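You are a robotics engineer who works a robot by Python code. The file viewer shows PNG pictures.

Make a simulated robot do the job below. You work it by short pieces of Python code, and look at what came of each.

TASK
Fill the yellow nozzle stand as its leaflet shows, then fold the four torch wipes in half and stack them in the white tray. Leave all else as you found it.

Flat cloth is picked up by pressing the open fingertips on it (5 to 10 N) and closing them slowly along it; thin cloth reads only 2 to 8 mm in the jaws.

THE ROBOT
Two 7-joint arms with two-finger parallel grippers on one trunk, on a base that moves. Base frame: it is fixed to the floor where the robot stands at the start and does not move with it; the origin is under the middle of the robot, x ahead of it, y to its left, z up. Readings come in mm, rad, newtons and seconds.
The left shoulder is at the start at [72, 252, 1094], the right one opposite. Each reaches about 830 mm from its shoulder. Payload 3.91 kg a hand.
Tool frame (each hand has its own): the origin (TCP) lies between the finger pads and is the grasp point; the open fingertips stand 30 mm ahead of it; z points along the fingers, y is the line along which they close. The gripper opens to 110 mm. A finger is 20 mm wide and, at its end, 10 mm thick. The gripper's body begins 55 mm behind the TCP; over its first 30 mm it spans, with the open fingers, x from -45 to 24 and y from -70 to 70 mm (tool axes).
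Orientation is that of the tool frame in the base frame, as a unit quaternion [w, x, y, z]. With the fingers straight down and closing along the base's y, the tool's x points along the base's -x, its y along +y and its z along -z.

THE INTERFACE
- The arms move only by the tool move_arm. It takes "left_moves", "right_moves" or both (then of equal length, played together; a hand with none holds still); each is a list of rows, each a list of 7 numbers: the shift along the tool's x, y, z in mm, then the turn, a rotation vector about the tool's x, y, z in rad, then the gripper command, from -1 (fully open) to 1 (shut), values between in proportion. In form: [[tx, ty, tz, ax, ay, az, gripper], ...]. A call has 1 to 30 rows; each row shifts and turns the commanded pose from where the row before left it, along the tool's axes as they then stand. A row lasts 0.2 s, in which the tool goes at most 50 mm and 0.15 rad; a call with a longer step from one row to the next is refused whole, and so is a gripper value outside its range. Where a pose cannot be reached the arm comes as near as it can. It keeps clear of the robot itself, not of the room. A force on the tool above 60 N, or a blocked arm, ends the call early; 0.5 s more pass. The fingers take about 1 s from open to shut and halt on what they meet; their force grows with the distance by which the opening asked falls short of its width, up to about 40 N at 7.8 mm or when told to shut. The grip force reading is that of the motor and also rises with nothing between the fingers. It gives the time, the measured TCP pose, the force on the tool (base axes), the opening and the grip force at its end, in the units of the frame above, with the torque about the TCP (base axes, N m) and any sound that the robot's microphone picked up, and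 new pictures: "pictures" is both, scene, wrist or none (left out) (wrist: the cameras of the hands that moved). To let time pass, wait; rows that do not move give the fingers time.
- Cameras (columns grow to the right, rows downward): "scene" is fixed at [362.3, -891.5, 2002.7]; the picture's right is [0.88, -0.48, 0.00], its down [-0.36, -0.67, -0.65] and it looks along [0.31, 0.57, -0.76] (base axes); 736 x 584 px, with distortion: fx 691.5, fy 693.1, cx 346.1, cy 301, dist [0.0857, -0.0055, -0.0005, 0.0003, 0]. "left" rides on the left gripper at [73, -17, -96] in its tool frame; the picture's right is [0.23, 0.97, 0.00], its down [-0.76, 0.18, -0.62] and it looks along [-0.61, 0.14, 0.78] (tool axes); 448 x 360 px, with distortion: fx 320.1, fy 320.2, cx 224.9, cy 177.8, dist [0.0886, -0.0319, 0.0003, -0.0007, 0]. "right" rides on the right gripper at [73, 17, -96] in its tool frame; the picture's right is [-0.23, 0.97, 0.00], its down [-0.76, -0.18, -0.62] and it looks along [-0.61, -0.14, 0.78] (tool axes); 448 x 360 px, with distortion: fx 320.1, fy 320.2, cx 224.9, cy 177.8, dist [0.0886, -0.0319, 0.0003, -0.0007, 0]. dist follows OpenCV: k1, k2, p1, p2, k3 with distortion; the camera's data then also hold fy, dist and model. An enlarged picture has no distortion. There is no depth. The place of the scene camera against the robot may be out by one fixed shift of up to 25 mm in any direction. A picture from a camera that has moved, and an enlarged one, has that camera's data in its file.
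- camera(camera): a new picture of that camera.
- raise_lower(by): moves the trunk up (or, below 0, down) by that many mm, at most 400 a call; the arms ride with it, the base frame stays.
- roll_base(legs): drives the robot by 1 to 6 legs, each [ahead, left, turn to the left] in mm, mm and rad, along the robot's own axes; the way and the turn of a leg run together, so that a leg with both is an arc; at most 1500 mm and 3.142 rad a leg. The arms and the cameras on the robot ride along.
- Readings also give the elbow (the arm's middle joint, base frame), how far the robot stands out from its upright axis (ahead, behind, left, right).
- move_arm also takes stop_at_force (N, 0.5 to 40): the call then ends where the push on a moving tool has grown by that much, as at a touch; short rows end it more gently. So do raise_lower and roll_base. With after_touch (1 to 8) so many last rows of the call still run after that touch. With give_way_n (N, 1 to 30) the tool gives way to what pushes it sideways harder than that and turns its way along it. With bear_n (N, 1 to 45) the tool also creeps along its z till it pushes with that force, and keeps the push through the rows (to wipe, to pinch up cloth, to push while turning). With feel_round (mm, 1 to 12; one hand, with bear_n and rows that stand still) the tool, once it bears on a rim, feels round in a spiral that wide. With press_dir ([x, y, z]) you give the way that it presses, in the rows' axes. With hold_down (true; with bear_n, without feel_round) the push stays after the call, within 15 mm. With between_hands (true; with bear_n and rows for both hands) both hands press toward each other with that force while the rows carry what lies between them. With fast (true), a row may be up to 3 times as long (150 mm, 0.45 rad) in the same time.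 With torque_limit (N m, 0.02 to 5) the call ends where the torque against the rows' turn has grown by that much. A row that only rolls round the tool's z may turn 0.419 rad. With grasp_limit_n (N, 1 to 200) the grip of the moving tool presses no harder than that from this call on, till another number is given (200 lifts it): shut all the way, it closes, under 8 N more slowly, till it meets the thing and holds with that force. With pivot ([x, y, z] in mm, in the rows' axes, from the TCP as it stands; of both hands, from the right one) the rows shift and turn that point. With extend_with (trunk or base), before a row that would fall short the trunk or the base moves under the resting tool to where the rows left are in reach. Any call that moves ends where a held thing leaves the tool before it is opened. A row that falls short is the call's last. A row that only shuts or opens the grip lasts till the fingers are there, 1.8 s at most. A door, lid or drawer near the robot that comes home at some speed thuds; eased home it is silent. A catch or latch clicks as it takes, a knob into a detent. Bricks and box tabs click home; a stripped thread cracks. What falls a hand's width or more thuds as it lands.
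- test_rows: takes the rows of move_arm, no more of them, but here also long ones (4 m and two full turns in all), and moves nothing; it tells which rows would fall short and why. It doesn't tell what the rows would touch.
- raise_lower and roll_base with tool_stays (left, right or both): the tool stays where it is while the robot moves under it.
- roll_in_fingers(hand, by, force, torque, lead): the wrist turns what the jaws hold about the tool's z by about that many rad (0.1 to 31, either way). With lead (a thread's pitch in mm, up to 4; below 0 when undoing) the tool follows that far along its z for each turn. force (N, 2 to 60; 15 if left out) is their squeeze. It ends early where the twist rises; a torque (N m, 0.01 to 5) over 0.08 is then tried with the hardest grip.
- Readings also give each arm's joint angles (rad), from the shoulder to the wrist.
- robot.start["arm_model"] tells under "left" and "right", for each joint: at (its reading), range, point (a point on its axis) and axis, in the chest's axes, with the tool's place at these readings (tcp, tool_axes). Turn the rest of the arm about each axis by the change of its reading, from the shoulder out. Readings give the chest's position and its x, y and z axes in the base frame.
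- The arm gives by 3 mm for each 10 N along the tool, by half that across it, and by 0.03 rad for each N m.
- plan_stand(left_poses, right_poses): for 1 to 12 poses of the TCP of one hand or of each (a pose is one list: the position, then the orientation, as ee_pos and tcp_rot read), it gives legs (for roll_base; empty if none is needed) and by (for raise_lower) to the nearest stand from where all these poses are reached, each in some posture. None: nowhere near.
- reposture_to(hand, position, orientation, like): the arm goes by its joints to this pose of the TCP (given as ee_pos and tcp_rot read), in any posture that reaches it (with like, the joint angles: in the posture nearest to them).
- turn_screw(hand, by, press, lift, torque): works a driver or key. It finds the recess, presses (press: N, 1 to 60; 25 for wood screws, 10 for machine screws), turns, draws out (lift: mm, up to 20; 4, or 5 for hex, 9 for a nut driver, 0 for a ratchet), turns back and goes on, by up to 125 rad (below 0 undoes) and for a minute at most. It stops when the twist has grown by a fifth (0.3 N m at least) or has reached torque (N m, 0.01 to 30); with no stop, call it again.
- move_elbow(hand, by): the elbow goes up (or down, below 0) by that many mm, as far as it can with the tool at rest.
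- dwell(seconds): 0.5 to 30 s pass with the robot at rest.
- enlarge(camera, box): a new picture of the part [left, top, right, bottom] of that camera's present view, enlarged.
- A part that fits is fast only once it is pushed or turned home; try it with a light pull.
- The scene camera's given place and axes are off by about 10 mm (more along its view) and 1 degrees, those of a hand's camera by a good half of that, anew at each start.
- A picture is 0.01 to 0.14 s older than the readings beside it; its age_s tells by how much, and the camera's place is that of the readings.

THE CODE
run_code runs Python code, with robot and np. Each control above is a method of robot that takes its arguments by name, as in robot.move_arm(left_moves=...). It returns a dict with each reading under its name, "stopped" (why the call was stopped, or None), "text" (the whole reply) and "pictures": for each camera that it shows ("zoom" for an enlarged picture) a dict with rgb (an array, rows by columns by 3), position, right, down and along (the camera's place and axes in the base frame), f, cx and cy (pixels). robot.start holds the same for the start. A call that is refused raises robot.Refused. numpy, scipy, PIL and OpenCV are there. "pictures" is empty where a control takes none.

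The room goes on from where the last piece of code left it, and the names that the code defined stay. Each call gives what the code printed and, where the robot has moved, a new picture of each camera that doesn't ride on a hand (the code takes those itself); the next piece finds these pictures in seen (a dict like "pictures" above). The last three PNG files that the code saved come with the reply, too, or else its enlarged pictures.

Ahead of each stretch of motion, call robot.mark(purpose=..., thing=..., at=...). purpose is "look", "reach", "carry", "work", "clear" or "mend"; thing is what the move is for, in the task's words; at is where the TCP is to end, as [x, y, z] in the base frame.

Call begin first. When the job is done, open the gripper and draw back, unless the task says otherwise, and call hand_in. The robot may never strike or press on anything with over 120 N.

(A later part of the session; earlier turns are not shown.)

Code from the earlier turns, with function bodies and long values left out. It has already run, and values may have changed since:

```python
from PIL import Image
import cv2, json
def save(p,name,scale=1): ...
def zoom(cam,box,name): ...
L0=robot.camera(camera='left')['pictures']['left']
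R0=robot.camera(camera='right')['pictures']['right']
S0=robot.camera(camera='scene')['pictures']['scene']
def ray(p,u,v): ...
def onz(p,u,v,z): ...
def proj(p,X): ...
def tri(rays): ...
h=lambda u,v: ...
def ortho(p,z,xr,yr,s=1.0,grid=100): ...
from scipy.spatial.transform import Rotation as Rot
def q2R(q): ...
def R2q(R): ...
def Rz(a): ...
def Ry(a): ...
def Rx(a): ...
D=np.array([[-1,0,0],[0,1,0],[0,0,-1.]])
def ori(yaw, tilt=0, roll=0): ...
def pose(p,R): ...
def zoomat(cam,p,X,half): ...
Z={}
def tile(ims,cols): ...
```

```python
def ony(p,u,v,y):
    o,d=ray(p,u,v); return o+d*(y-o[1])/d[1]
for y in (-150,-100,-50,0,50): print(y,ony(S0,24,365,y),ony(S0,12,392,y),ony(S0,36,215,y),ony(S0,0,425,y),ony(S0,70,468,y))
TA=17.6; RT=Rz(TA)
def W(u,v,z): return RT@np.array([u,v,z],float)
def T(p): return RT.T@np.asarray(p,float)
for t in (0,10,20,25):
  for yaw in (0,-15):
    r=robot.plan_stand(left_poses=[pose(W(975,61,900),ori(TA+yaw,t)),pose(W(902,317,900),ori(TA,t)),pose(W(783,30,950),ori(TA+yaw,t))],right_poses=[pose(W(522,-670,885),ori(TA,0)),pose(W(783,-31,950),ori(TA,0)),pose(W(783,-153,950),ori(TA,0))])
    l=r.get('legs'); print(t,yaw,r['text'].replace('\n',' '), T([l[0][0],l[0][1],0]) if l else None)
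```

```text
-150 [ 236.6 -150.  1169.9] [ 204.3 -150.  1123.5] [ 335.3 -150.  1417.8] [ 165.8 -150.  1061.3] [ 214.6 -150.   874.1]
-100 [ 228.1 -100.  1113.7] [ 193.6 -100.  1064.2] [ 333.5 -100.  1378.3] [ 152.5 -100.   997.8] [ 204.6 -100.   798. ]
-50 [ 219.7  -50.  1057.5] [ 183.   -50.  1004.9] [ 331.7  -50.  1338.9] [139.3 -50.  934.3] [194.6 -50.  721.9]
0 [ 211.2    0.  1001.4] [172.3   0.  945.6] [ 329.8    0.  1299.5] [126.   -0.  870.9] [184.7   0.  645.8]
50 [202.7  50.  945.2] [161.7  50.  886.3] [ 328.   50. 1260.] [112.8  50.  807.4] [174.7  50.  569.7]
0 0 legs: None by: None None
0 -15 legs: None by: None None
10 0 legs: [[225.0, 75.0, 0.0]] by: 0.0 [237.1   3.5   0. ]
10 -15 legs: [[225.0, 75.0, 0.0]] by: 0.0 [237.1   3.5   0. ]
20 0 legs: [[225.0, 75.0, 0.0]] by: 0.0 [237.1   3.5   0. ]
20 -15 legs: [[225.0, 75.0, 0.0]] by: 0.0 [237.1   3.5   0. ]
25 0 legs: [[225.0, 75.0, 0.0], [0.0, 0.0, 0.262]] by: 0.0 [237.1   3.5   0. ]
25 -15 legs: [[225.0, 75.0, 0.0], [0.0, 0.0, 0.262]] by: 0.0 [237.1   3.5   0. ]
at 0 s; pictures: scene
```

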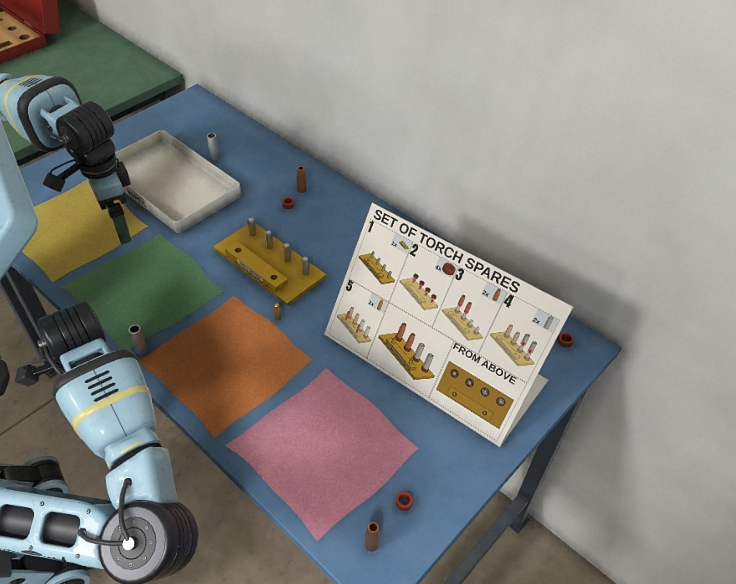

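```python
ST={}
def upd(r):
    for k,v in r.items():
        if k not in('pictures','text'): ST[k]=v
    return r
upd(robot.start)
def cur(hd): return np.array(ST[hd+'_ee_pos'],float), q2R(ST[hd+'_tcp_rot'])
def brief(r):
    print('t',r.get('time'),'stopped:',r.get('stopped'),'base',r.get('robot x, y, heading'))
    for hd in('left','right'):
        if hd+'_ee_pos' in r: print(hd,'T',T(r[hd+'_ee_pos']),'F',r[hd+'_force'],'open',r[hd+'_opening'],'gf',r[hd+'_gripper_force'],'elbowT',T(r[hd+'_elbow']),'q',[round(float(x),2) for x in r[hd+'_joint angles']])
    known=('time','left_','right_','trunk travel','robot x','stands out','chest')
    for l in r['text'].split('\n'):
        if not l.startswith(known): print('  >',l)
def leg_to(x,y,hd,frm=None):
    x0,y0,h0=frm if frm is not None else ST['robot x, y, heading']
    th=hd-h0; d=np.array([x-x0,y-y0]); c,s=np.cos(h0),np.sin(h0); d=np.array([c*d[0]+s*d[1],-s*d[0]+c*d[1]])
    if abs(th)>1e-4:
        V=np.array([[np.sin(th),-(1-np.cos(th))],[1-np.cos(th),np.sin(th)]])/th; d=np.linalg.solve(V,d)
    return [float(d[0]),float(d[1]),float(th)]
b=W(180,0,0); print(b)
robot.mark(purpose='reach',thing='red ring behind the stand',at=[858,318,882])
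r=upd(robot.roll_base(legs=[leg_to(b[0],b[1],0.13)])); brief(r); print(r['text'])
L1=robot.camera(camera='left')['pictures']['left']; R1=robot.camera(camera='right')['pictures']['right']
Image.fromarray(tile([L1['rgb'],R1['rgb']],2)).resize((1792,720),Image.LANCZOS).save('a.png')
```

```text
[171.6  54.4   0. ]
t 1.9 stopped: None base [174.5, 54.1, 0.13]
left T [ 659.9  128.3 1081.5] F [0.2, 0.1, 0.0] open 109.8 gf 0.1 elbowT [ 550.7  412.8 1221.8] q [2.64, 0.8, -1.7, 1.91, -1.13, 1.69, -2.02]
right T [ 463.2 -231.5 1034.4] F [0.1, -0.3, 0.2] open 109.8 gf 0.0 elbowT [ 412.6 -521.2 1129. ] q [2.19, 0.81, -1.14, 2.41, -1.15, 1.84, -1.47]
time: 1.9
left_ee_pos: [590.2, 321.8, 1081.5]
left_tcp_rot: [0.0, -0.065, 0.998, 0.001]
left_force: [0.2, 0.1, 0.0]
left_wrist_torque: [-0.01, 0.02, 0.0]
left_opening: 109.8
left_gripper_force: 0.1
left_joint angles: [2.644, 0.796, -1.7, 1.913, -1.126, 1.693, -2.023]
left_elbow: [400.1, 560.0, 1221.8]
right_ee_pos: [511.5, -80.6, 1034.4]
right_tcp_rot: [0.003, -0.068, 0.998, 0.002]
right_force: [0.1, -0.3, 0.2]
right_wrist_torque: [0.04, 0.0, 0.0]
right_opening: 109.8
right_gripper_force: 0.0
right_joint angles: [2.19, 0.812, -1.136, 2.412, -1.152, 1.843, -1.473]
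right_elbow: [550.9, -372.0, 1129.0]
trunk travel left (down, up): [-358.0, 157.0]
robot x, y, heading: [174.5, 54.1, 0.13]
stands out: [500.0, 300.0, 540.0, 550.0]
chest position: [227.6, 63.7, 1103.6]
chest axes: [[0.8562, 0.1138, -0.504], [-0.1319, 0.9913, -0.0002], [0.4996, 0.0667, 0.8637]]
at 2 s; pictures: scene, a.png
```

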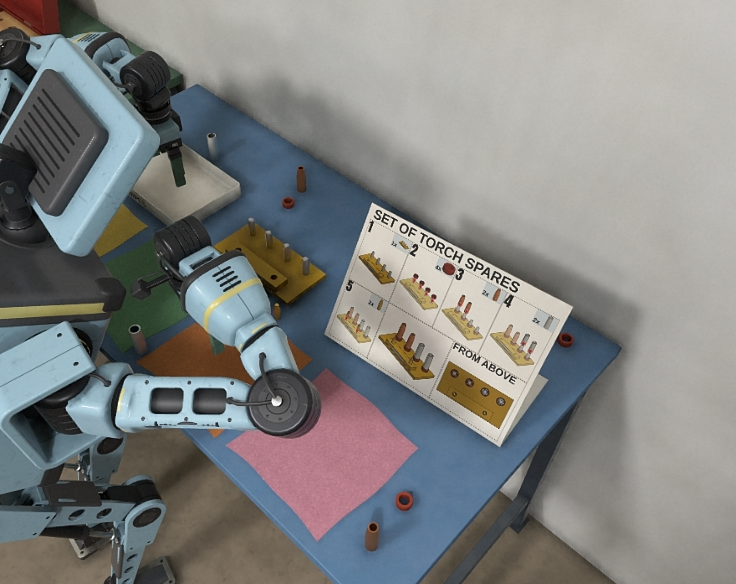

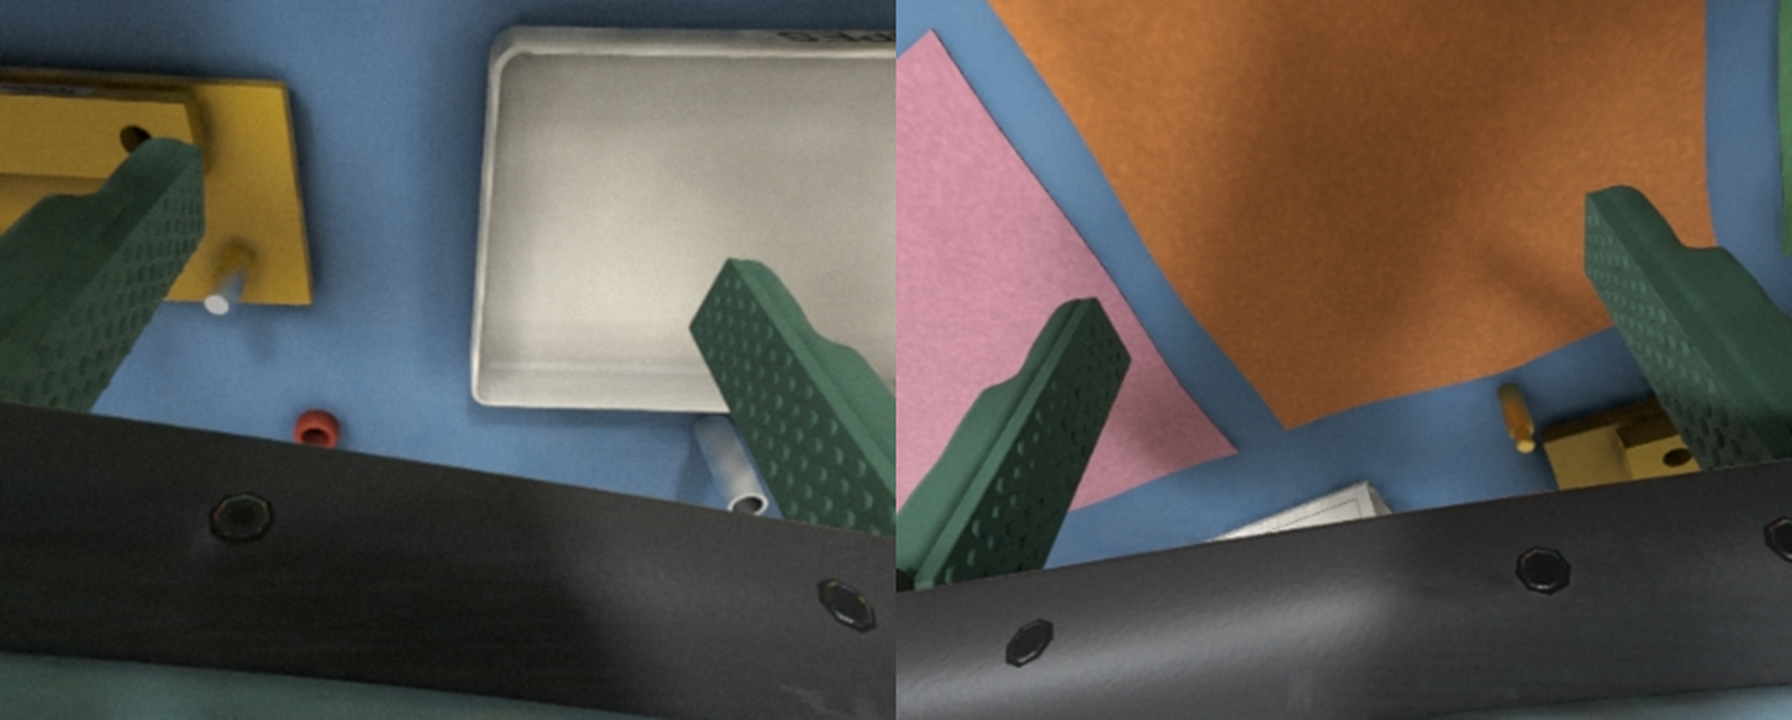

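```python
def toolcam(hd,p):
    P,R=cur(hd)
    q=dict(p); q['position']=R.T@(np.asarray(p['position'])-P)
    for k in('right','down','along'): q[k]=R.T@np.asarray(p[k])
    return q
np.set_printoptions(precision=3,suppress=True)
for hd,p in(('left',L1),('right',R1)):
    q=toolcam(hd,p); print(hd,q['position'],q['right'],q['down'],q['along'])
    print(proj(q,np.array([[10,55,30],[-10,55,30],[10,-55,30],[-10,-55,30.]]))*2+.5)
np.set_printoptions(precision=1,suppress=True)
FZ={}
FZ['l+']=robot.enlarge(camera='left',box=[320,110,420,190])['pictures']['zoom']
FZ['l-']=robot.enlarge(camera='left',box=[40,55,140,135])['pictures']['zoom']
FZ['r+']=robot.enlarge(camera='right',box=[320,80,420,160])['pictures']['zoom']
FZ['r-']=robot.enlarge(camera='right',box=[45,130,145,210])['pictures']['zoom']
print([ (z['rgb'].shape,z['f'],z['cx'],z['cy']) for z in FZ.values()])
def bright(im,g=0.7): return (255*(im/255.)**g).astype('uint8')
Image.fromarray(bright(tile([FZ[k]['rgb'] for k in('l-','l+','r-','r+')],2))).resize((1792,1440),Image.LANCZOS).save('a.png')
```

```text
left [ 71.872 -15.818 -96.641] [ 0.226  0.974 -0.001] [-0.762  0.177 -0.623] [-0.607  0.142  0.782]
[[692.881 271.051]
 [654.99  339.859]
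 [189.749 163.339]
 [192.359 249.69 ]]
right [ 72.106  17.059 -95.792] [-0.229  0.973 -0.001] [-0.761 -0.18  -0.623] [-0.607 -0.142  0.782]
[[704.52  166.554]
 [702.712 252.608]
 [201.207 275.339]
 [240.029 343.962]]
[((358, 448, 3), 1449.3, -419.6, 303.5), ((358, 448, 3), 1453.7, 822.1, 547.9), ((358, 448, 3), 1452.2, -420.2, 437.2), ((358, 448, 3), 1444.9, 799.1, 214.0)]
at 2 s; pictures: a.png
```

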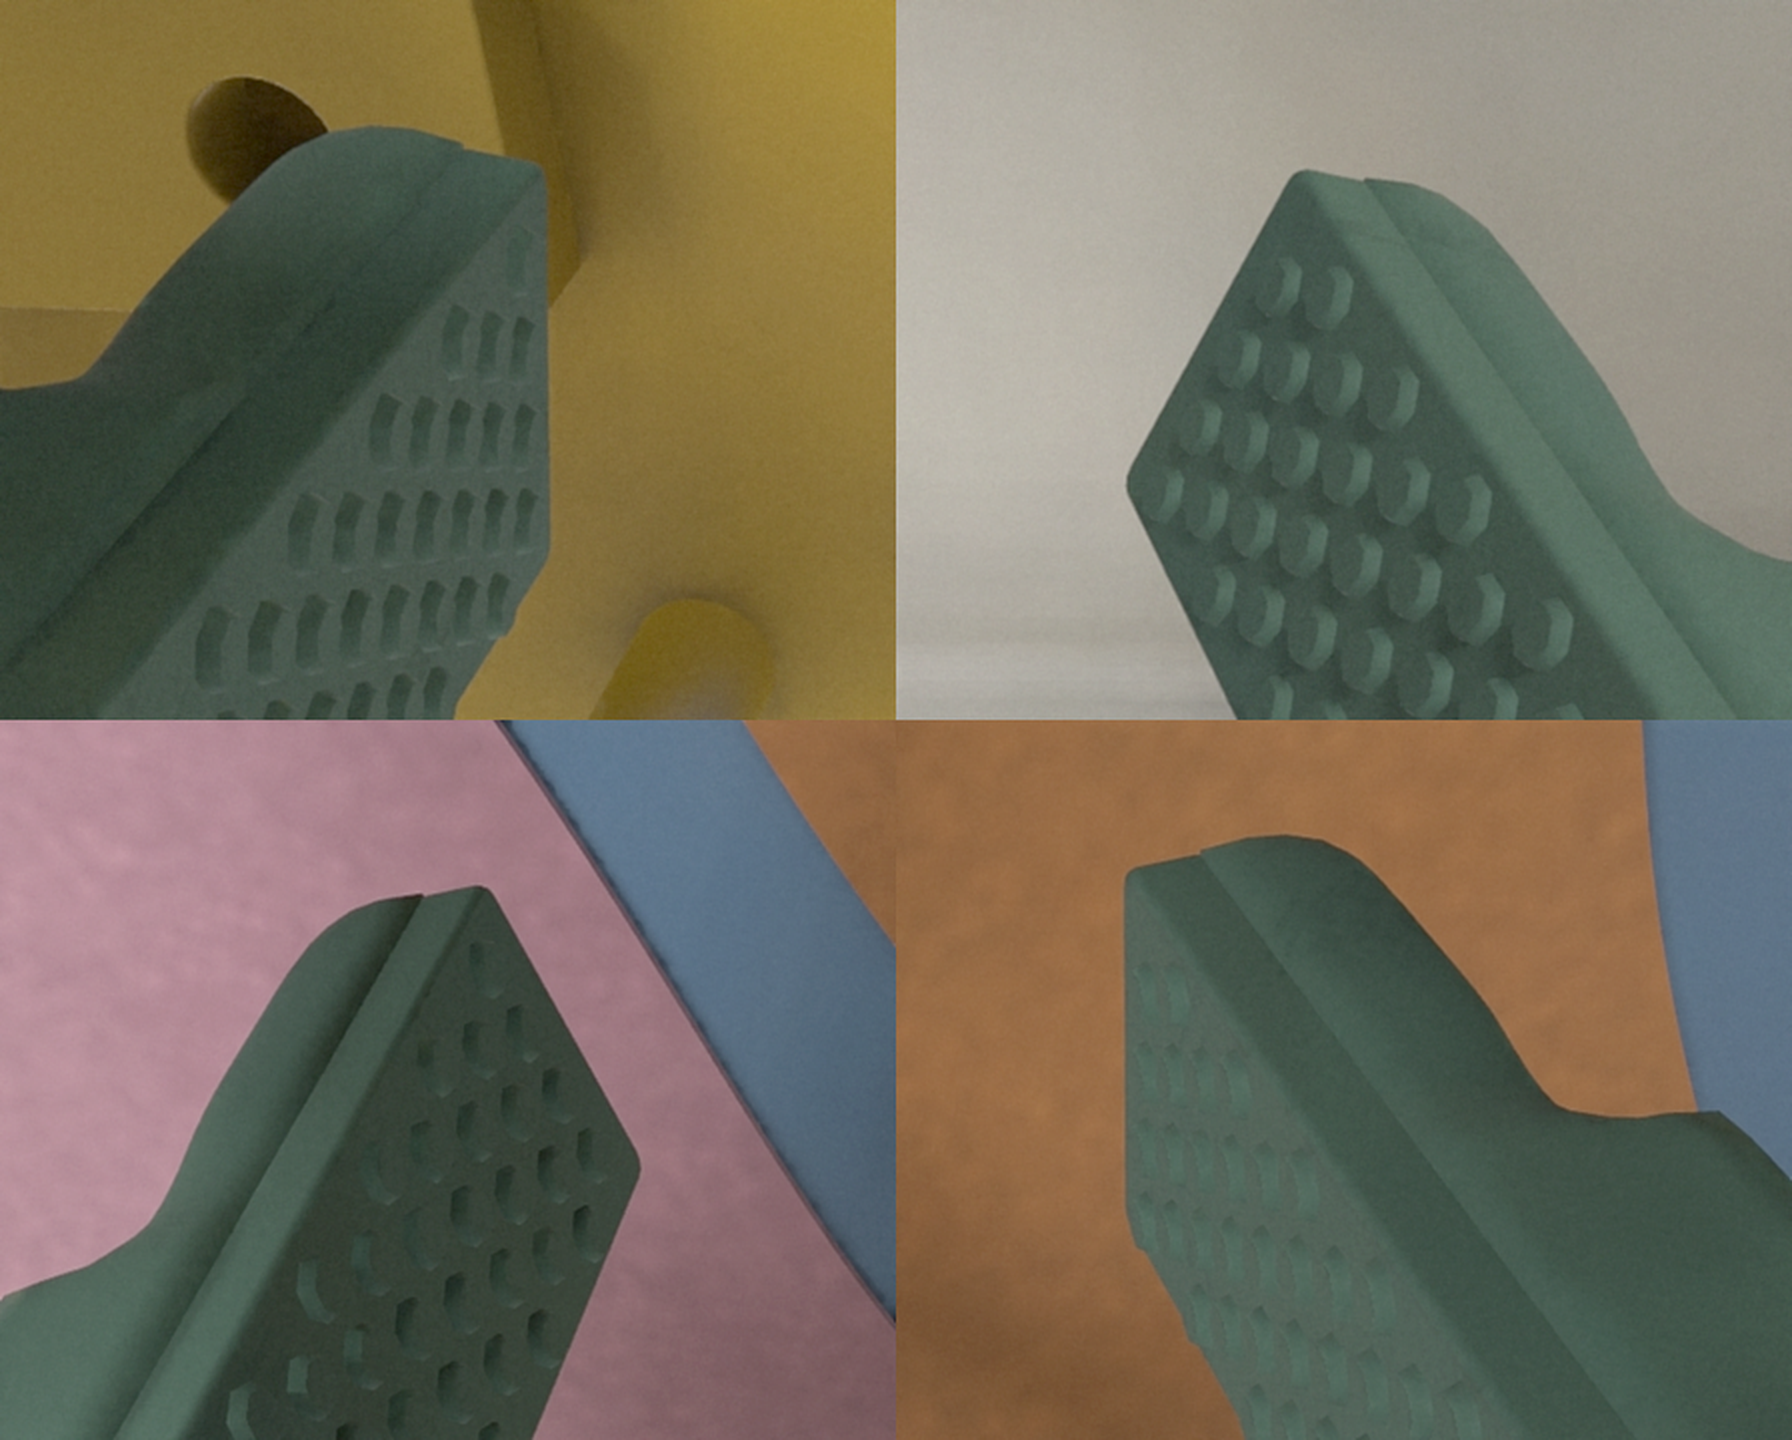

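```python
from scipy.optimize import least_squares
def nrm(z,u,v): return np.array([(u-z['cx'])/z['f'],(v-z['cy'])/z['f']])
def t2(u,v): return (u+.5)/2-.5,(v+.5)/2.0112-.5
FO={'left':[('l-',(545,163),(10,-1)),('l-',(549,560),(-10,-1)),('l+',(403,165),(10,1)),('l+',(227,485),(-10,1))],
    'right':[('r-',(487,162),(10,-1)),('r-',(644,446),(-10,-1)),('r+',(229,152),(10,1)),('r+',(230,500),(-10,1))]}
NOM={}
for hd,p in(('left',L1),('right',R1)):
    q=toolcam(hd,p); NOM[hd]=(np.array(q['position']),np.stack([q['right'],q['down'],q['along']],1))
np.set_printoptions(precision=2,suppress=True)
for hd in FO:
  p0,R0_=NOM[hd]
  for free in (0,1):
    def res(x):
        Rc=R0_@Rot.from_rotvec(x[3:6]).as_matrix(); o=[]
        for k,uv,(a,s) in FO[hd]:
            X=np.array([a*(1+x[7]),s*(54.9+x[6]),30]); c=Rc.T@(X-p0-x[:3])
            o+=list((c[:2]/c[2]-nrm(FZ[k],*t2(*uv)))*1450/1.5)
        return o+list(x[:3]/5)+list(x[3:6]/0.008)+[x[6]/(0.8 if free else 0.01),x[7]/(0.05 if free else 1e-4)]
    s=least_squares(res,np.zeros(8)); print(hd,s.x[:3],np.degrees(s.x[3:6]),s.x[6:],s.fun[:8])
```

```text
left [-5.33 -2.76  4.42] [-0.49 -0.54  0.24] [ 0. -0.] [-0.1  -1.68  0.74  1.86  0.9  -1.15 -1.7   1.24]
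left [-6.11 -3.46  3.05] [-0.01 -0.25  0.35] [ 0.44 -0.02] [-0.05 -0.14  0.11  0.07  0.21  0.24 -0.32 -0.15]
right [6.3  1.7  0.67] [-0.54  0.5   0.08] [ 0. -0.] [-1.01 -1.44  1.82  1.39 -0.02 -2.2  -0.64  2.52]
right [ 4.53  2.33 -0.07] [ 0.12  0.15 -0.04] [ 0.01 -0.04] [-0.13  0.26  0.15 -0.3  -0.06 -0.3   0.06  0.32]
at 2 s; pictures: none, as the robot has not moved
```

```python
np.set_printoptions(precision=2,suppress=True)
for hd,p in(('left',L0),('right',R0)):
    P=np.array(robot.start[hd+'_ee_pos']);R=q2R(robot.start[hd+'_tcp_rot']); print(R.T@(p['position']-P), NOM[hd][0])
print(repr(ST['left_tcp_rot']),repr(ST['left_ee_pos']))
def resj(x):
    o=[]
    for i,hd in enumerate(FO):
        y=x[6*i:6*i+6]; p0,R0_=NOM[hd]; Rc=R0_@Rot.from_rotvec(y[3:6]).as_matrix()
        for k,uv,(a,s) in FO[hd]:
            X=np.array([a*(1+x[13]),s*(54.9+x[12]),30]); c=Rc.T@(X-p0-y[:3])
            o+=list((c[:2]/c[2]-nrm(FZ[k],*t2(*uv)))*1450/1.5)
        o+=list(y[:3]/5)+list(y[3:6]/0.008)
    return o+[x[12]/.8,x[13]/.05]
s=least_squares(resj,np.zeros(14)); print(s.x[:3],np.degrees(s.x[3:6]),s.x[6:9],np.degrees(s.x[9:12]),s.x[12:],np.abs(s.fun).max())
CAL={'left':s.x[:6].copy(),'right':s.x[6:12].copy()}
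def corr(hd,p,cal=None):
    cal=CAL[hd] if cal is None else cal
    Rc=np.stack([p['right'],p['down'],p['along']],1); Rc=Rot.from_matrix(Rc).as_matrix()
    Rt=Rc@NOM[hd][1].T
    q=dict(p); q['position']=np.asarray(p['position'])+Rt@cal[:3]
    Rn=Rc@Rot.from_rotvec(cal[3:6]).as_matrix()
    q['right'],q['down'],q['along']=Rn.T
    q['Rt']=Rt; q['Pt']=np.asarray(p['position'])-Rt@NOM[hd][0]
    return q
l0,l1,r0,r1=corr('left',L0),corr('left',L1),corr('right',R0),corr('right',R1)
np.set_printoptions(precision=1,suppress=True)
print('stand corner',tri([ray(l0,*h(459,367)),ray(l1,*h(285,82))]))
print('hole1',tri([ray(l0,*h(363,425)),ray(l1,*h(136,138))]))
print('hole1 S',tri([ray(S0,*h(476,500)),ray(l1,*h(136,138))]))
print('ring1',tri([ray(Z['r1'],342,361),ray(l1,*h(317,436))]))
print('peg1',tri([ray(Z['st'],262,110),ray(l1,*h(217,305))]))
print('tip',tri([ray(Z['tip'],369,248),ray(r1,*h(1526-896,447))]))
print('orange fr',tri([ray(S0,*h(624,719)),ray(r1,*h(1286-896,429))]))
print('pink fl',tri([ray(S0,*h(652,736)),ray(r1,*h(1237-896,453))]))
print('pink nl',tri([ray(r0,*h(419,394)),ray(r1,*h(933-896,29))]),tri([ray(S0,*h(452,890)),ray(r1,*h(933-896,29))]))
print('green fl',tri([ray(l0,*h(680,274)),ray(S0,*h(319,469))]))
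```

```text
[ 71.77 -15.95 -96.63] [ 71.87 -15.82 -96.64]
[ 71.97  17.07 -96.11] [ 72.11  17.06 -95.79]
[0.0, -0.065, 0.998, 0.001] [590.2, 321.8, 1081.5]
[-6.55 -3.51  3.36] [ 0.08 -0.2   0.37] [ 5.14  2.34 -0.56] [ 0.03  0.2  -0.02] [ 0.27 -0.03] 1.3096909516973638
stand corner (array([639.1, 253. , 853.9]), [np.float64(0.3320355869334379), np.float64(0.3320355869334437)])
hole1 (array([677.9, 198.5, 880.4]), [np.float64(0.44567690430727464), np.float64(0.4456769043073035)])
hole1 S (array([677. , 199.9, 883.5]), [np.float64(0.9583492786588529), np.float64(0.9583492786585652)])
ring1 (array([859.4, 318.8, 861.1]), [np.float64(0.2404322302346615), np.float64(0.24043223023502175)])
peg1 (array([734. , 249.1, 911.1]), [np.float64(0.5566706704475237), np.float64(0.5566706704474834)])
tip (array([682.7,  -2.2, 901.3]), [np.float64(1.844985272936303), np.float64(1.8449852729361527)])
orange fr (array([ 698. , -132.4,  858.7]), [np.float64(3.3348479646051388), np.float64(3.334847964605063)])
pink fl (array([ 713.4, -165. ,  859.9]), [np.float64(3.8678236922804174), np.float64(3.867823692280465)])
pink nl (array([ 479.9, -232.5,  853.7]), [np.float64(0.7659869264888095), np.float64(0.7659869264886183)]) (array([ 474.6, -229.7,  857. ]), [np.float64(4.359698927692679), np.float64(4.359698927692504)])
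green fl (array([543. , 360. , 857.5]), [np.float64(0.5408383459065554), np.float64(0.5408383459066505)])
at 2 s; pictures: none, as the robot has not moved
```

```python
from scipy.spatial.transform import Slerp
GR={'left':-1.0,'right':-1.0}
def g_of(w): return float(np.clip(1-2*w/110,-1,1))
def oT(yaw,tilt=0,roll=0): return ori(TA+yaw,tilt,roll)
def dense(hd,wps,speed,blend,wmax=0.125,start=None):
    P,R=start if start is not None else cur(hd)
    pts=[(P,R,GR[hd])]
    for w in wps:
        p=np.asarray(w[0],float) if w[0] is not None else pts[-1][0]
        Rr=w[1] if len(w)>1 and w[1] is not None else pts[-1][1]
        g=w[2] if len(w)>2 and w[2] is not None else pts[-1][2]
        pts.append((p,Rr,g))
    cost=[0]
    for a,b in zip(pts,pts[1:]):
        cost.append(cost[-1]+max(np.linalg.norm(b[0]-a[0])/speed,Rot.from_matrix(a[1].T@b[1]).magnitude()/wmax,abs(b[2]-a[2])/0.4,1e-3))
    cost=np.array(cost); s=np.linspace(0,cost[-1],401)
    Pp=np.stack([np.interp(s,cost,[q[0][i] for q in pts]) for i in range(3)],1)
    Q=Slerp(cost,Rot.from_matrix([q[1] for q in pts]))(np.clip(s,0,cost[-1])).as_quat()
    for i in range(1,len(Q)):
        if Q[i]@Q[i-1]<0: Q[i]*=-1
    G=np.interp(s,cost,[q[2] for q in pts])
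    if len(pts)>2 and blend>0:
        k=int(min(blend/speed/cost[-1]*400,150))
        def sm(A):
            o=A.copy()
            for i in range(len(A)):
                kk=min(k,i,len(A)-1-i); o[i]=A[i-kk:i+kk+1].mean(0)
            return o
        Pp=sm(Pp);Q=sm(Q)
    return dict(P=Pp,Q=Q/np.linalg.norm(Q,axis=1)[:,None],G=G,cost=cost[-1],P0=P,R0=R)
def ease(n):
    v=np.ones(n)
    if n>=5: v[0]=v[-1]=0.4; v[1]=v[-2]=0.8
    elif n>=3: v[0]=v[-1]=0.6
    return np.cumsum(v)/v.sum()
def mkrows(d,n):
    rows=[];P,R=d['P0'],d['R0']; idx=np.arange(401)
    for f in ease(n):
        t=f*400
        p=np.array([np.interp(t,idx,d['P'][:,i]) for i in range(3)]); q=np.array([np.interp(t,idx,d['Q'][:,i]) for i in range(4)])
        Rn=Rot.from_quat(q).as_matrix(); g=float(np.interp(t,idx,d['G']))
        rows.append([float(x) for x in list(R.T@(p-P))+list(Rot.from_matrix(R.T@Rn).as_rotvec())+[g]]); P,R=p,Rn
    return rows
def plan(left=None,right=None,speed=42,blend=30,n=None,wmax=0.13):
    ds={hd:dense(hd,w,speed,blend,wmax) for hd,w in(('left',left),('right',right)) if w}
    c=max(d['cost'] for d in ds.values())
    if n is None: n=max(1,int(np.ceil(c+(1.6 if c>2.2 else 0.8 if c>1.2 else 0))))
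    return {hd+'_moves':mkrows(d,n) for hd,d in ds.items()}
def test(**k):
    a=plan(**k); n=len(list(a.values())[0])
    print(n,'rows:',robot.test_rows(**{kk:v[:30] for kk,v in a.items()})['text'])
def run(a,quiet=False,**kw):
    n=len(list(a.values())[0]); r=None
    for i in range(0,n,30):
        r=upd(robot.move_arm(**{k:v[i:i+30] for k,v in a.items()},**kw))
        for k,v in a.items(): GR[k[:-6]]=v[min(i+29,n-1)][6]
        if r['stopped']: break
    if not quiet: brief(r)
    return r
def go(left=None,right=None,speed=42,blend=30,n=None,wmax=0.13,quiet=False,**kw):
    return run(plan(left,right,speed,blend,n,wmax),quiet,**kw)
def grip(hd,g,**kw): return run({hd+'_moves':[[0,0,0,0,0,0,g]]},**kw)
def cam(hd): return corr(hd,robot.camera(camera=hd)['pictures'][hd])
def hz(hd,p,X,half=40):
    u,v=proj(p,X)[0]; hw=half*448/360
    u=np.clip(u,hw,448-hw); v=np.clip(v,half,360-half)
    return corr(hd,robot.enlarge(camera=hd,box=[int(round(b)) for b in(u-hw,v-half,u+hw,v+half)])['pictures']['zoom'])
def show(ps,name='a.png',cols=2,s=2,g=0.8):
    H=min(p['rgb'].shape[0] for p in ps);Wd=min(p['rgb'].shape[1] for p in ps)
    im=bright(tile([np.asarray(p['rgb'])[:H,:Wd] for p in ps],min(cols,len(ps))),g)
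    Image.fromarray(im).resize((im.shape[1]*s,im.shape[0]*s),Image.LANCZOS).save(name)
ZT=849.
ring1=np.array([859.4,318.8,ZT])
Rg=oT(-10,15)
def tcp_for(pt,R,zt=24): return np.asarray(pt,float)-R@np.array([0,0,zt])
g1=tcp_for(ring1+[0,0,10.5],Rg); print(T(g1))
test(left=[(g1+[0,0,75],Rg,g_of(60)),(g1,)])
test(left=[(g1+[0,0,75],Rg,g_of(60)),(g1,),(g1+[0,0,95],),(tcp_for([734,249,960],Rg),),(tcp_for([734,249,870],Rg),)])
```

```text
[909.5  45.1 882.7]
11 rows: every row is in reach
19 rows: every row is in reach
at 2 s; pictures: scene
```

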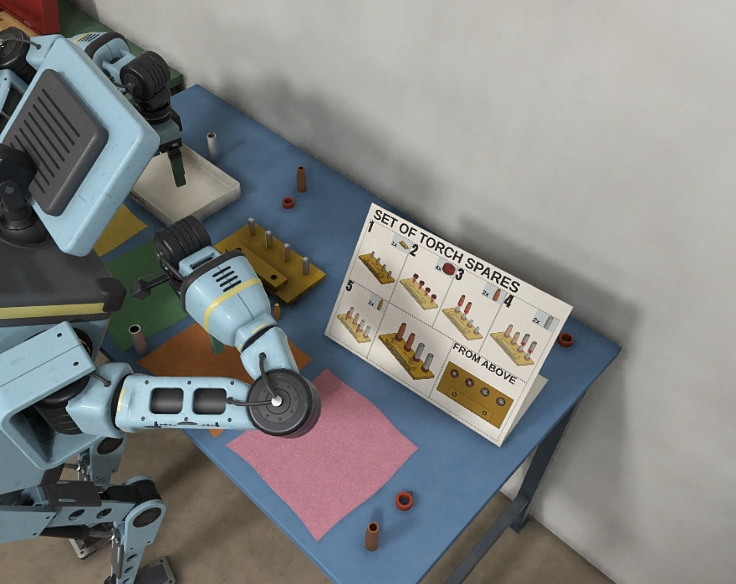

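```python
robot.mark(purpose='reach',thing='red ring behind the stand',at=[float(x) for x in g1])
r=go(left=[(W(690,55,1045),oT(-18,12),g_of(85))])
L2=cam('left'); show([L2],s=3)
```

```text
t 2.9 stopped: None base [174.9, 54.3, 0.13]
left T [ 689.5   55.1 1045.2] F [-0.2, 0.2, -0.2] open 84.7 gf 0.1 elbowT [ 578.9  367.  1218. ] q [2.57, 0.65, -1.72, 1.92, -1.36, 1.49, -2.03]
right T [ 462.7 -231.6 1034.7] F [0.1, 0.0, 0.2] open 109.8 gf 0.1 elbowT [ 413.9 -521.2 1129.1] q [2.19, 0.81, -1.14, 2.41, -1.15, 1.84, -1.47]
  > left joints allow a turn about the tool's z of: [0.873, -5.061]
at 3 s; pictures: scene, a.png
```

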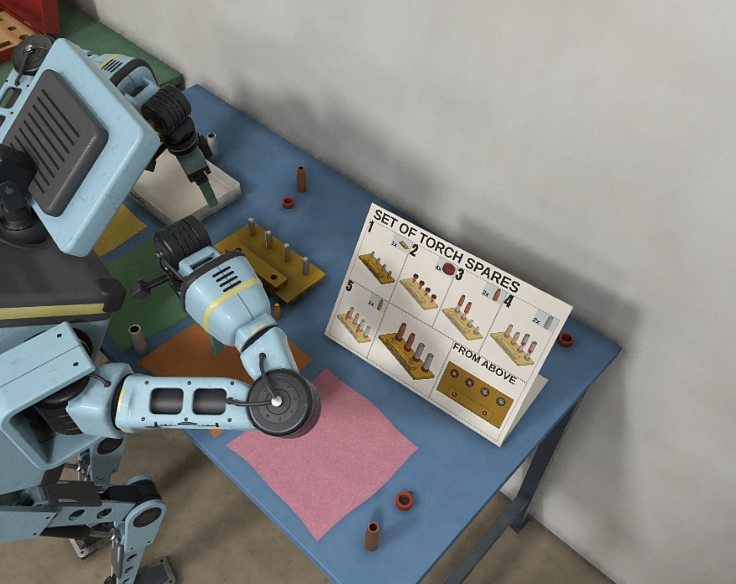

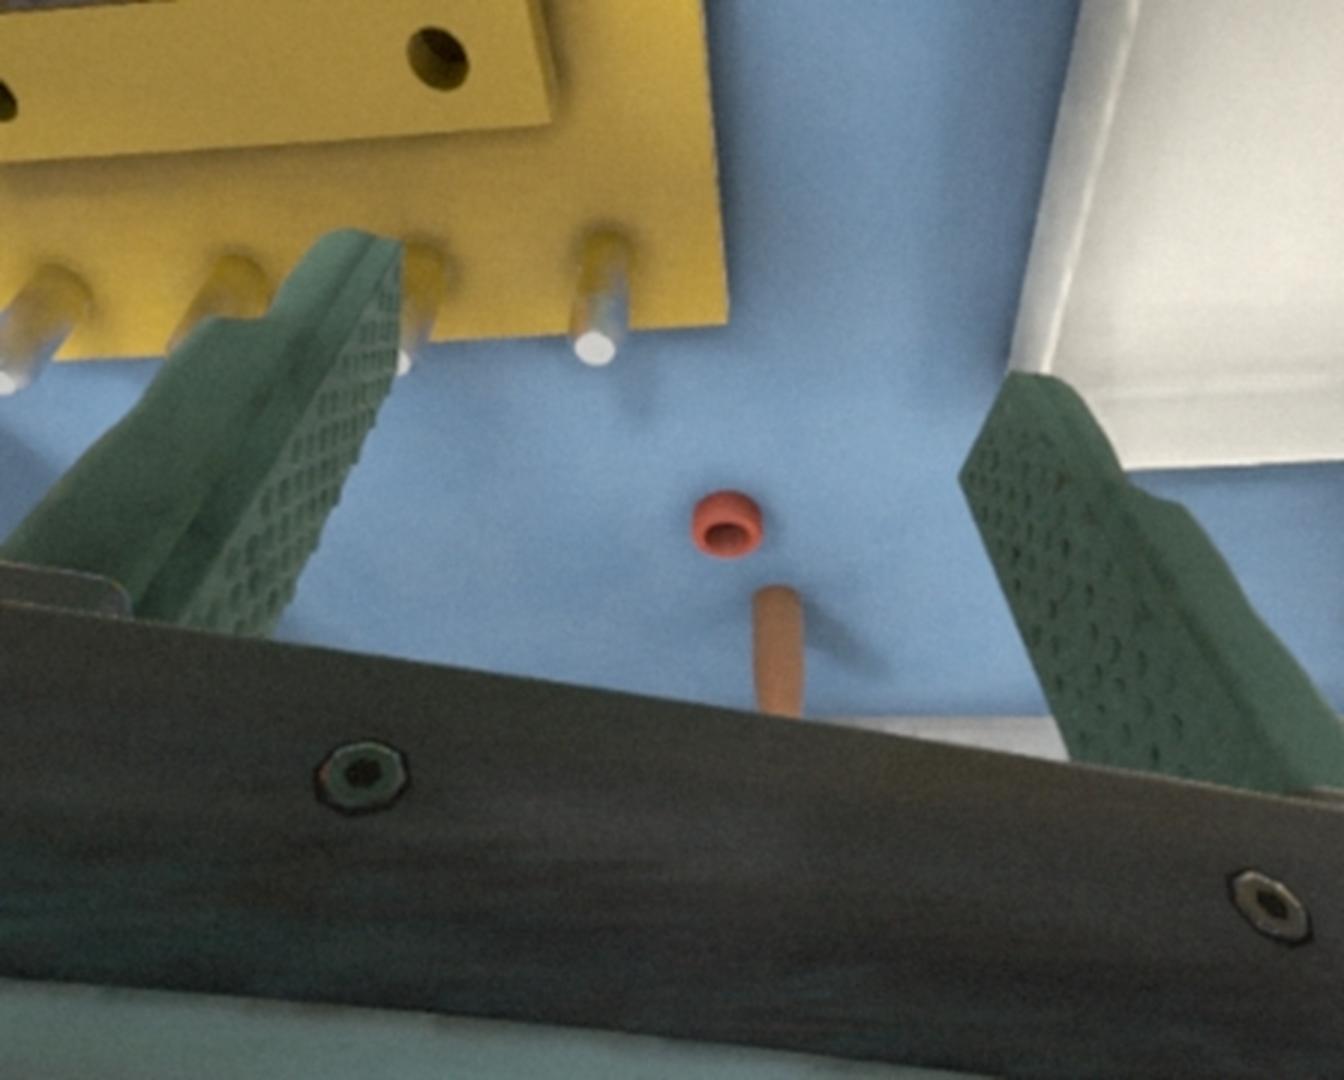

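```python
A2=[hz('left',L2,X,30) for X in([859,319,860],[734,249,890],[678,199,880],[790,80,890])]
show(A2)
S2=robot.camera(camera='scene')['pictures']['scene']
zoom('scene',[60,90,230,230],'b.png');
```

```text
at 3 s; pictures: a.png, b.png
```

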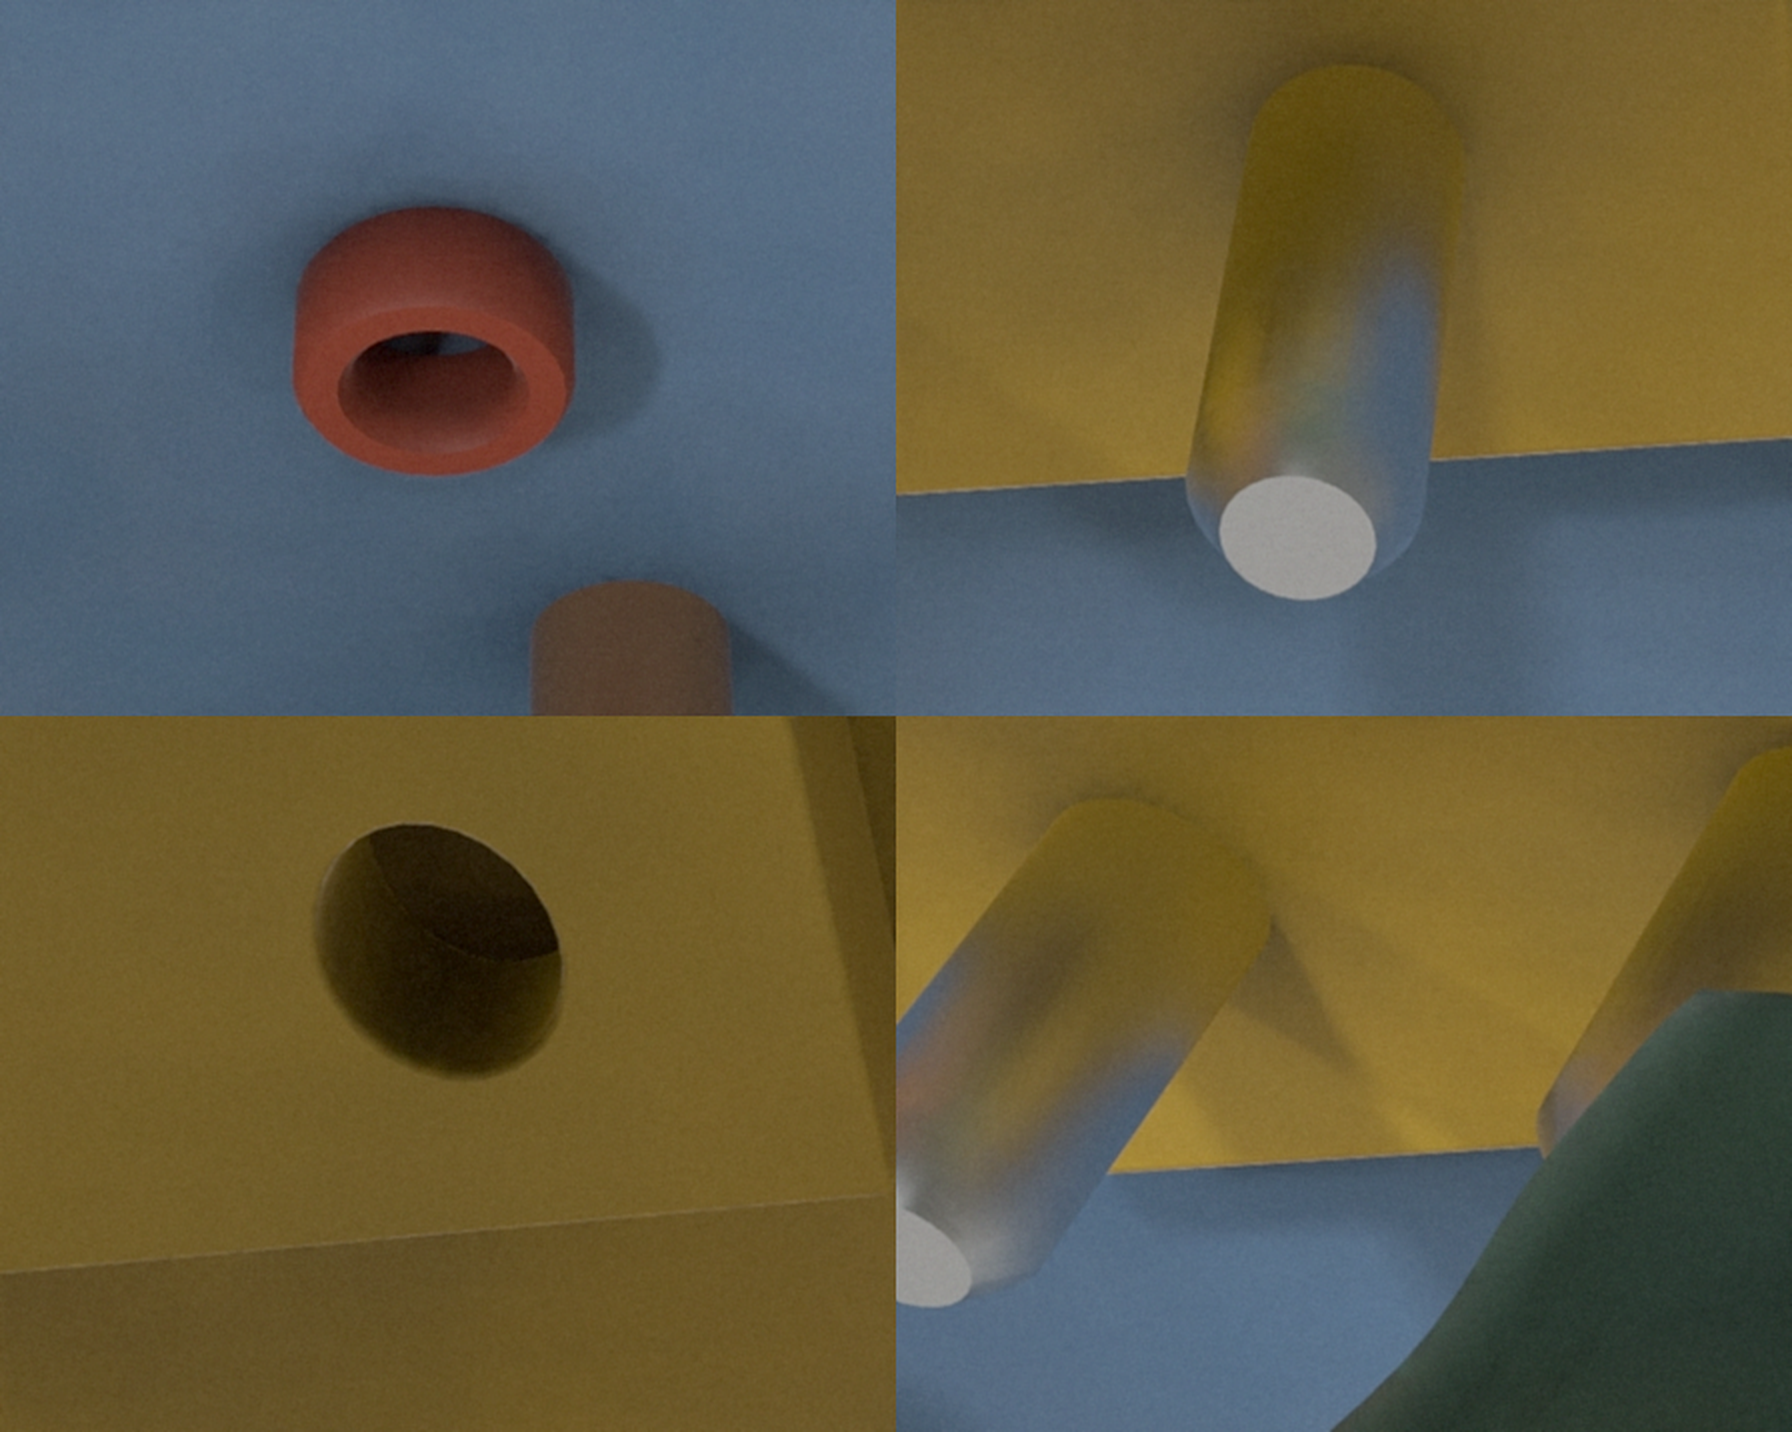

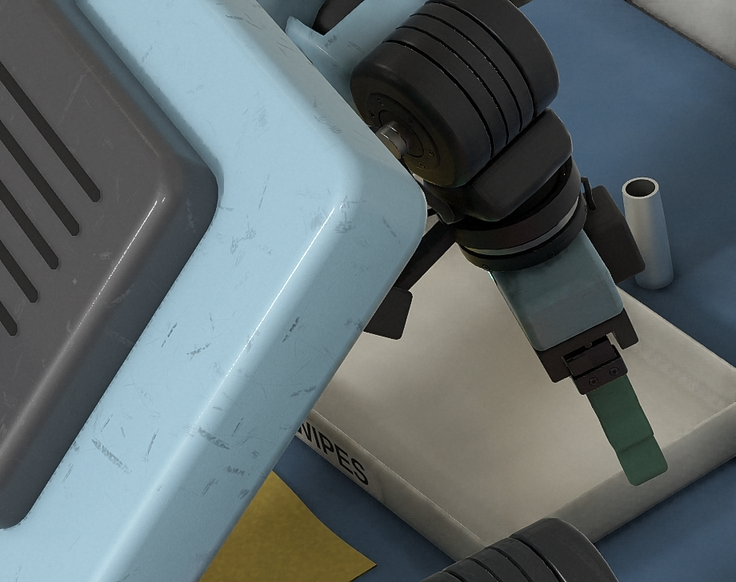

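```python
O={}
O['ring1']=[ray(A2[0],*h(434,391))]; O['peg1']=[ray(A2[1],*h(402,538))]; O['hole1']=[ray(A2[2],*h(439,236))]
print(tri(O['ring1']+[ray(Z['r1'],342,361)]),tri(O['peg1']+[ray(Z['st'],262,110)]),tri(O['hole1']+[ray(l1,*h(136,138)),ray(l0,*h(363,425))]))
print(tri(O['peg1']+[ray(l1,*h(217,305))]))
r=go(left=[(g1+[-15,0,85],Rg,g_of(60)),(g1+[0,0,50],)])
L3=cam('left'); A3=hz('left',L3,[859,319,860],45); show([L3,A3])
```

```text
(array([859.1, 317.2, 863.6]), [np.float64(0.5637051499680493), np.float64(0.5637051499678161)]) (array([733.7, 247.9, 912.3]), [np.float64(0.5078740528054824), np.float64(0.5078740528052601)]) (array([679.4, 198.3, 879.2]), [np.float64(1.0492911613932339), np.float64(1.1153296465597842), np.float64(0.10208539075484503)])
(array([738.2, 247.9, 905.5]), [np.float64(0.4132496090933636), np.float64(0.41324960909338887)])
t 5.0 stopped: None base [174.9, 54.3, 0.13]
left T [909.4  45.8 933.4] F [-0.1, 0.0, -0.1] open 61.2 gf 0.1 elbowT [ 628.2  257.4 1133.1] q [2.24, 0.32, -1.79, 0.98, -1.52, 1.29, -2.47]
right T [ 462.8 -231.5 1034.7] F [0.2, -0.4, -0.1] open 109.8 gf 0.0 elbowT [ 412.8 -521.2 1129.9] q [2.19, 0.81, -1.14, 2.41, -1.16, 1.84, -1.47]
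  > left joints allow a turn about the tool's z of: [0.524, -5.411]
at 5 s; pictures: scene, a.png
```

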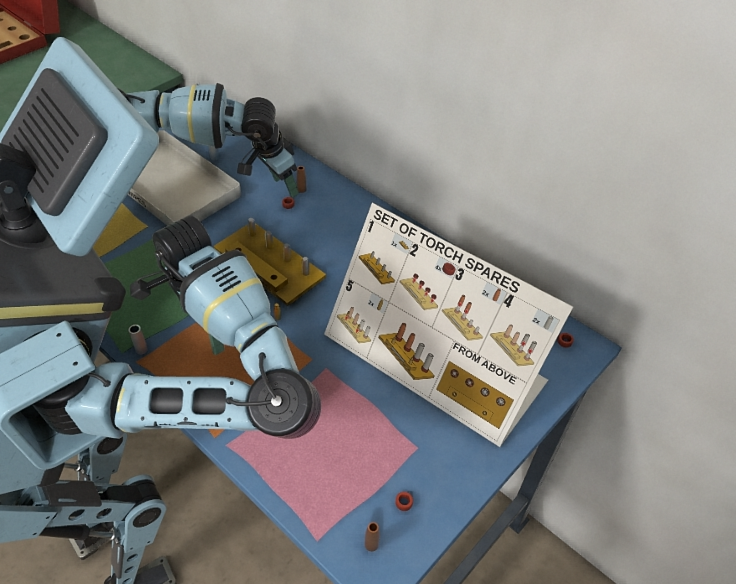

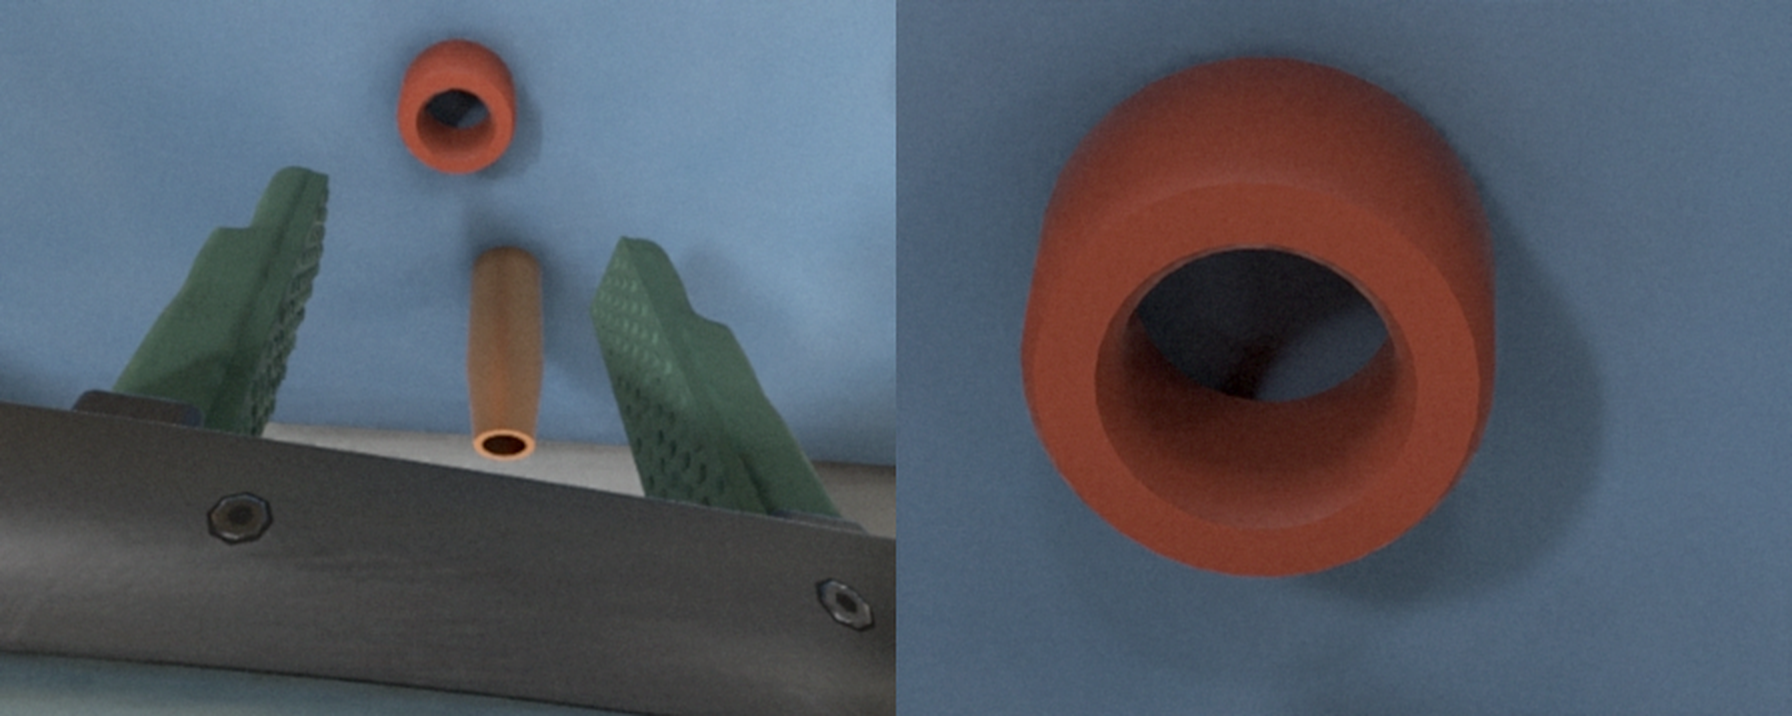

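```python
def ell_pts(l,r,t,b,sk=0):
    cx,cy,a,bb=(l+r)/2,(t+b)/2,(r-l)/2,(b-t)/2
    th=np.linspace(0,2*np.pi,16,endpoint=False); ph=np.arcsin(sk)
    return [h(cx+a*np.cos(x),cy+bb*np.sin(x+ph)) for x in th]
def circ(p,pts,z):
    X=np.array([onz(p,u,v,z) for u,v in pts])
    A=np.c_[2*X[:,:2],np.ones(len(X))]; s=np.linalg.lstsq(A,(X[:,:2]**2).sum(1),rcond=None)[0]
    return np.array([s[0],s[1],z]),2*np.sqrt(s[2]+s[0]**2+s[1]**2)
np.set_printoptions(precision=2,suppress=True)
for z in (858,861,864,867):
    print(circ(A3,ell_pts(1095-896,1418-896,243,530,0.05),z),circ(A2[0],ell_pts(338,530,331,452),z))
c,_=circ(A3,ell_pts(1095-896,1418-896,243,530,0.05),863)
print('OD',np.linalg.norm(onz(A3,*h(1021-896,360),862)-onz(A3,*h(1497-896,360),862)))
for z in (846,849,852): print('bottom near edge',z,np.linalg.norm(onz(A3,*h(1262-896,57),z)[:2]-c[:2]))
O['cu1top']=[ray(L3,*h(504,444))]; print(tri(O['cu1top']+[ray(Z['r1'],417,165)]))
np.set_printoptions(precision=1,suppress=True)
```

```text
(array([864.73, 315.31, 858.  ]), np.float64(21.091091544523618)) (array([866.61, 319.26, 858.  ]), np.float64(20.600410015684066))
(array([862.8 , 314.75, 861.  ]), np.float64(20.663822236589912)) (array([863.11, 318.39, 861.  ]), np.float64(20.367078111955234))
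(array([860.86, 314.19, 864.  ]), np.float64(20.23655292857866)) (array([859.6 , 317.52, 864.  ]), np.float64(20.13374620818923))
(array([858.93, 313.64, 867.  ]), np.float64(19.80928362058328)) (array([856.09, 316.65, 867.  ]), np.float64(19.9004143043789))
OD 29.88151818539691
bottom near edge 846 12.683085592405071
bottom near edge 849 14.23432359661319
bottom near edge 852 15.788112614230862
(array([913.26, 351.22, 919.26]), [np.float64(0.5810488699517331), np.float64(0.5810488699515557)])
at 5 s; pictures: none, as the robot has not moved
```

```python
ring1=np.array([861.5,314.4,ZT])
g1=tcp_for(ring1+[0,0,11],Rg)
r=go(left=[(g1+[0,0,20],Rg,g_of(50)),(g1,)],speed=22,blend=10)
r=grip('left',1,grasp_limit_n=20)
L4=cam('left'); A4=hz('left',L4,ring1+[0,0,12],55); show([L4,A4])
```

```text
t 6.4 stopped: None base [174.9, 54.3, 0.13]
left T [910.8  39.8 882.9] F [0.2, -0.3, 0.2] open 49.0 gf 0.2 elbowT [ 630.5  247.9 1105.9] q [2.15, 0.29, -1.81, 0.94, -1.56, 1.22, -2.47]
right T [ 462.8 -231.6 1034.7] F [0.1, -0.5, 0.0] open 109.8 gf 0.0 elbowT [ 412.8 -521.2 1129.9] q [2.19, 0.81, -1.14, 2.41, -1.16, 1.84, -1.47]
  > left joints allow a turn about the tool's z of: [0.524, -5.411]
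t 7.8 stopped: None base [174.9, 54.3, 0.13]
left T [910.1  40.4 882.8] F [0.0, 0.0, 0.2] open 28.9 gf 18.2 elbowT [ 630.8  249.  1106. ] q [2.15, 0.3, -1.81, 0.95, -1.56, 1.22, -2.47]
right T [ 462.8 -231.6 1034.6] F [0.2, -0.5, -0.1] open 109.8 gf 0.0 elbowT [ 412.8 -521.2 1129.9] q [2.19, 0.81, -1.14, 2.41, -1.16, 1.84, -1.47]
  > left joints allow a turn about the tool's z of: [0.524, -5.411]
at 8 s; pictures: scene, a.png
```

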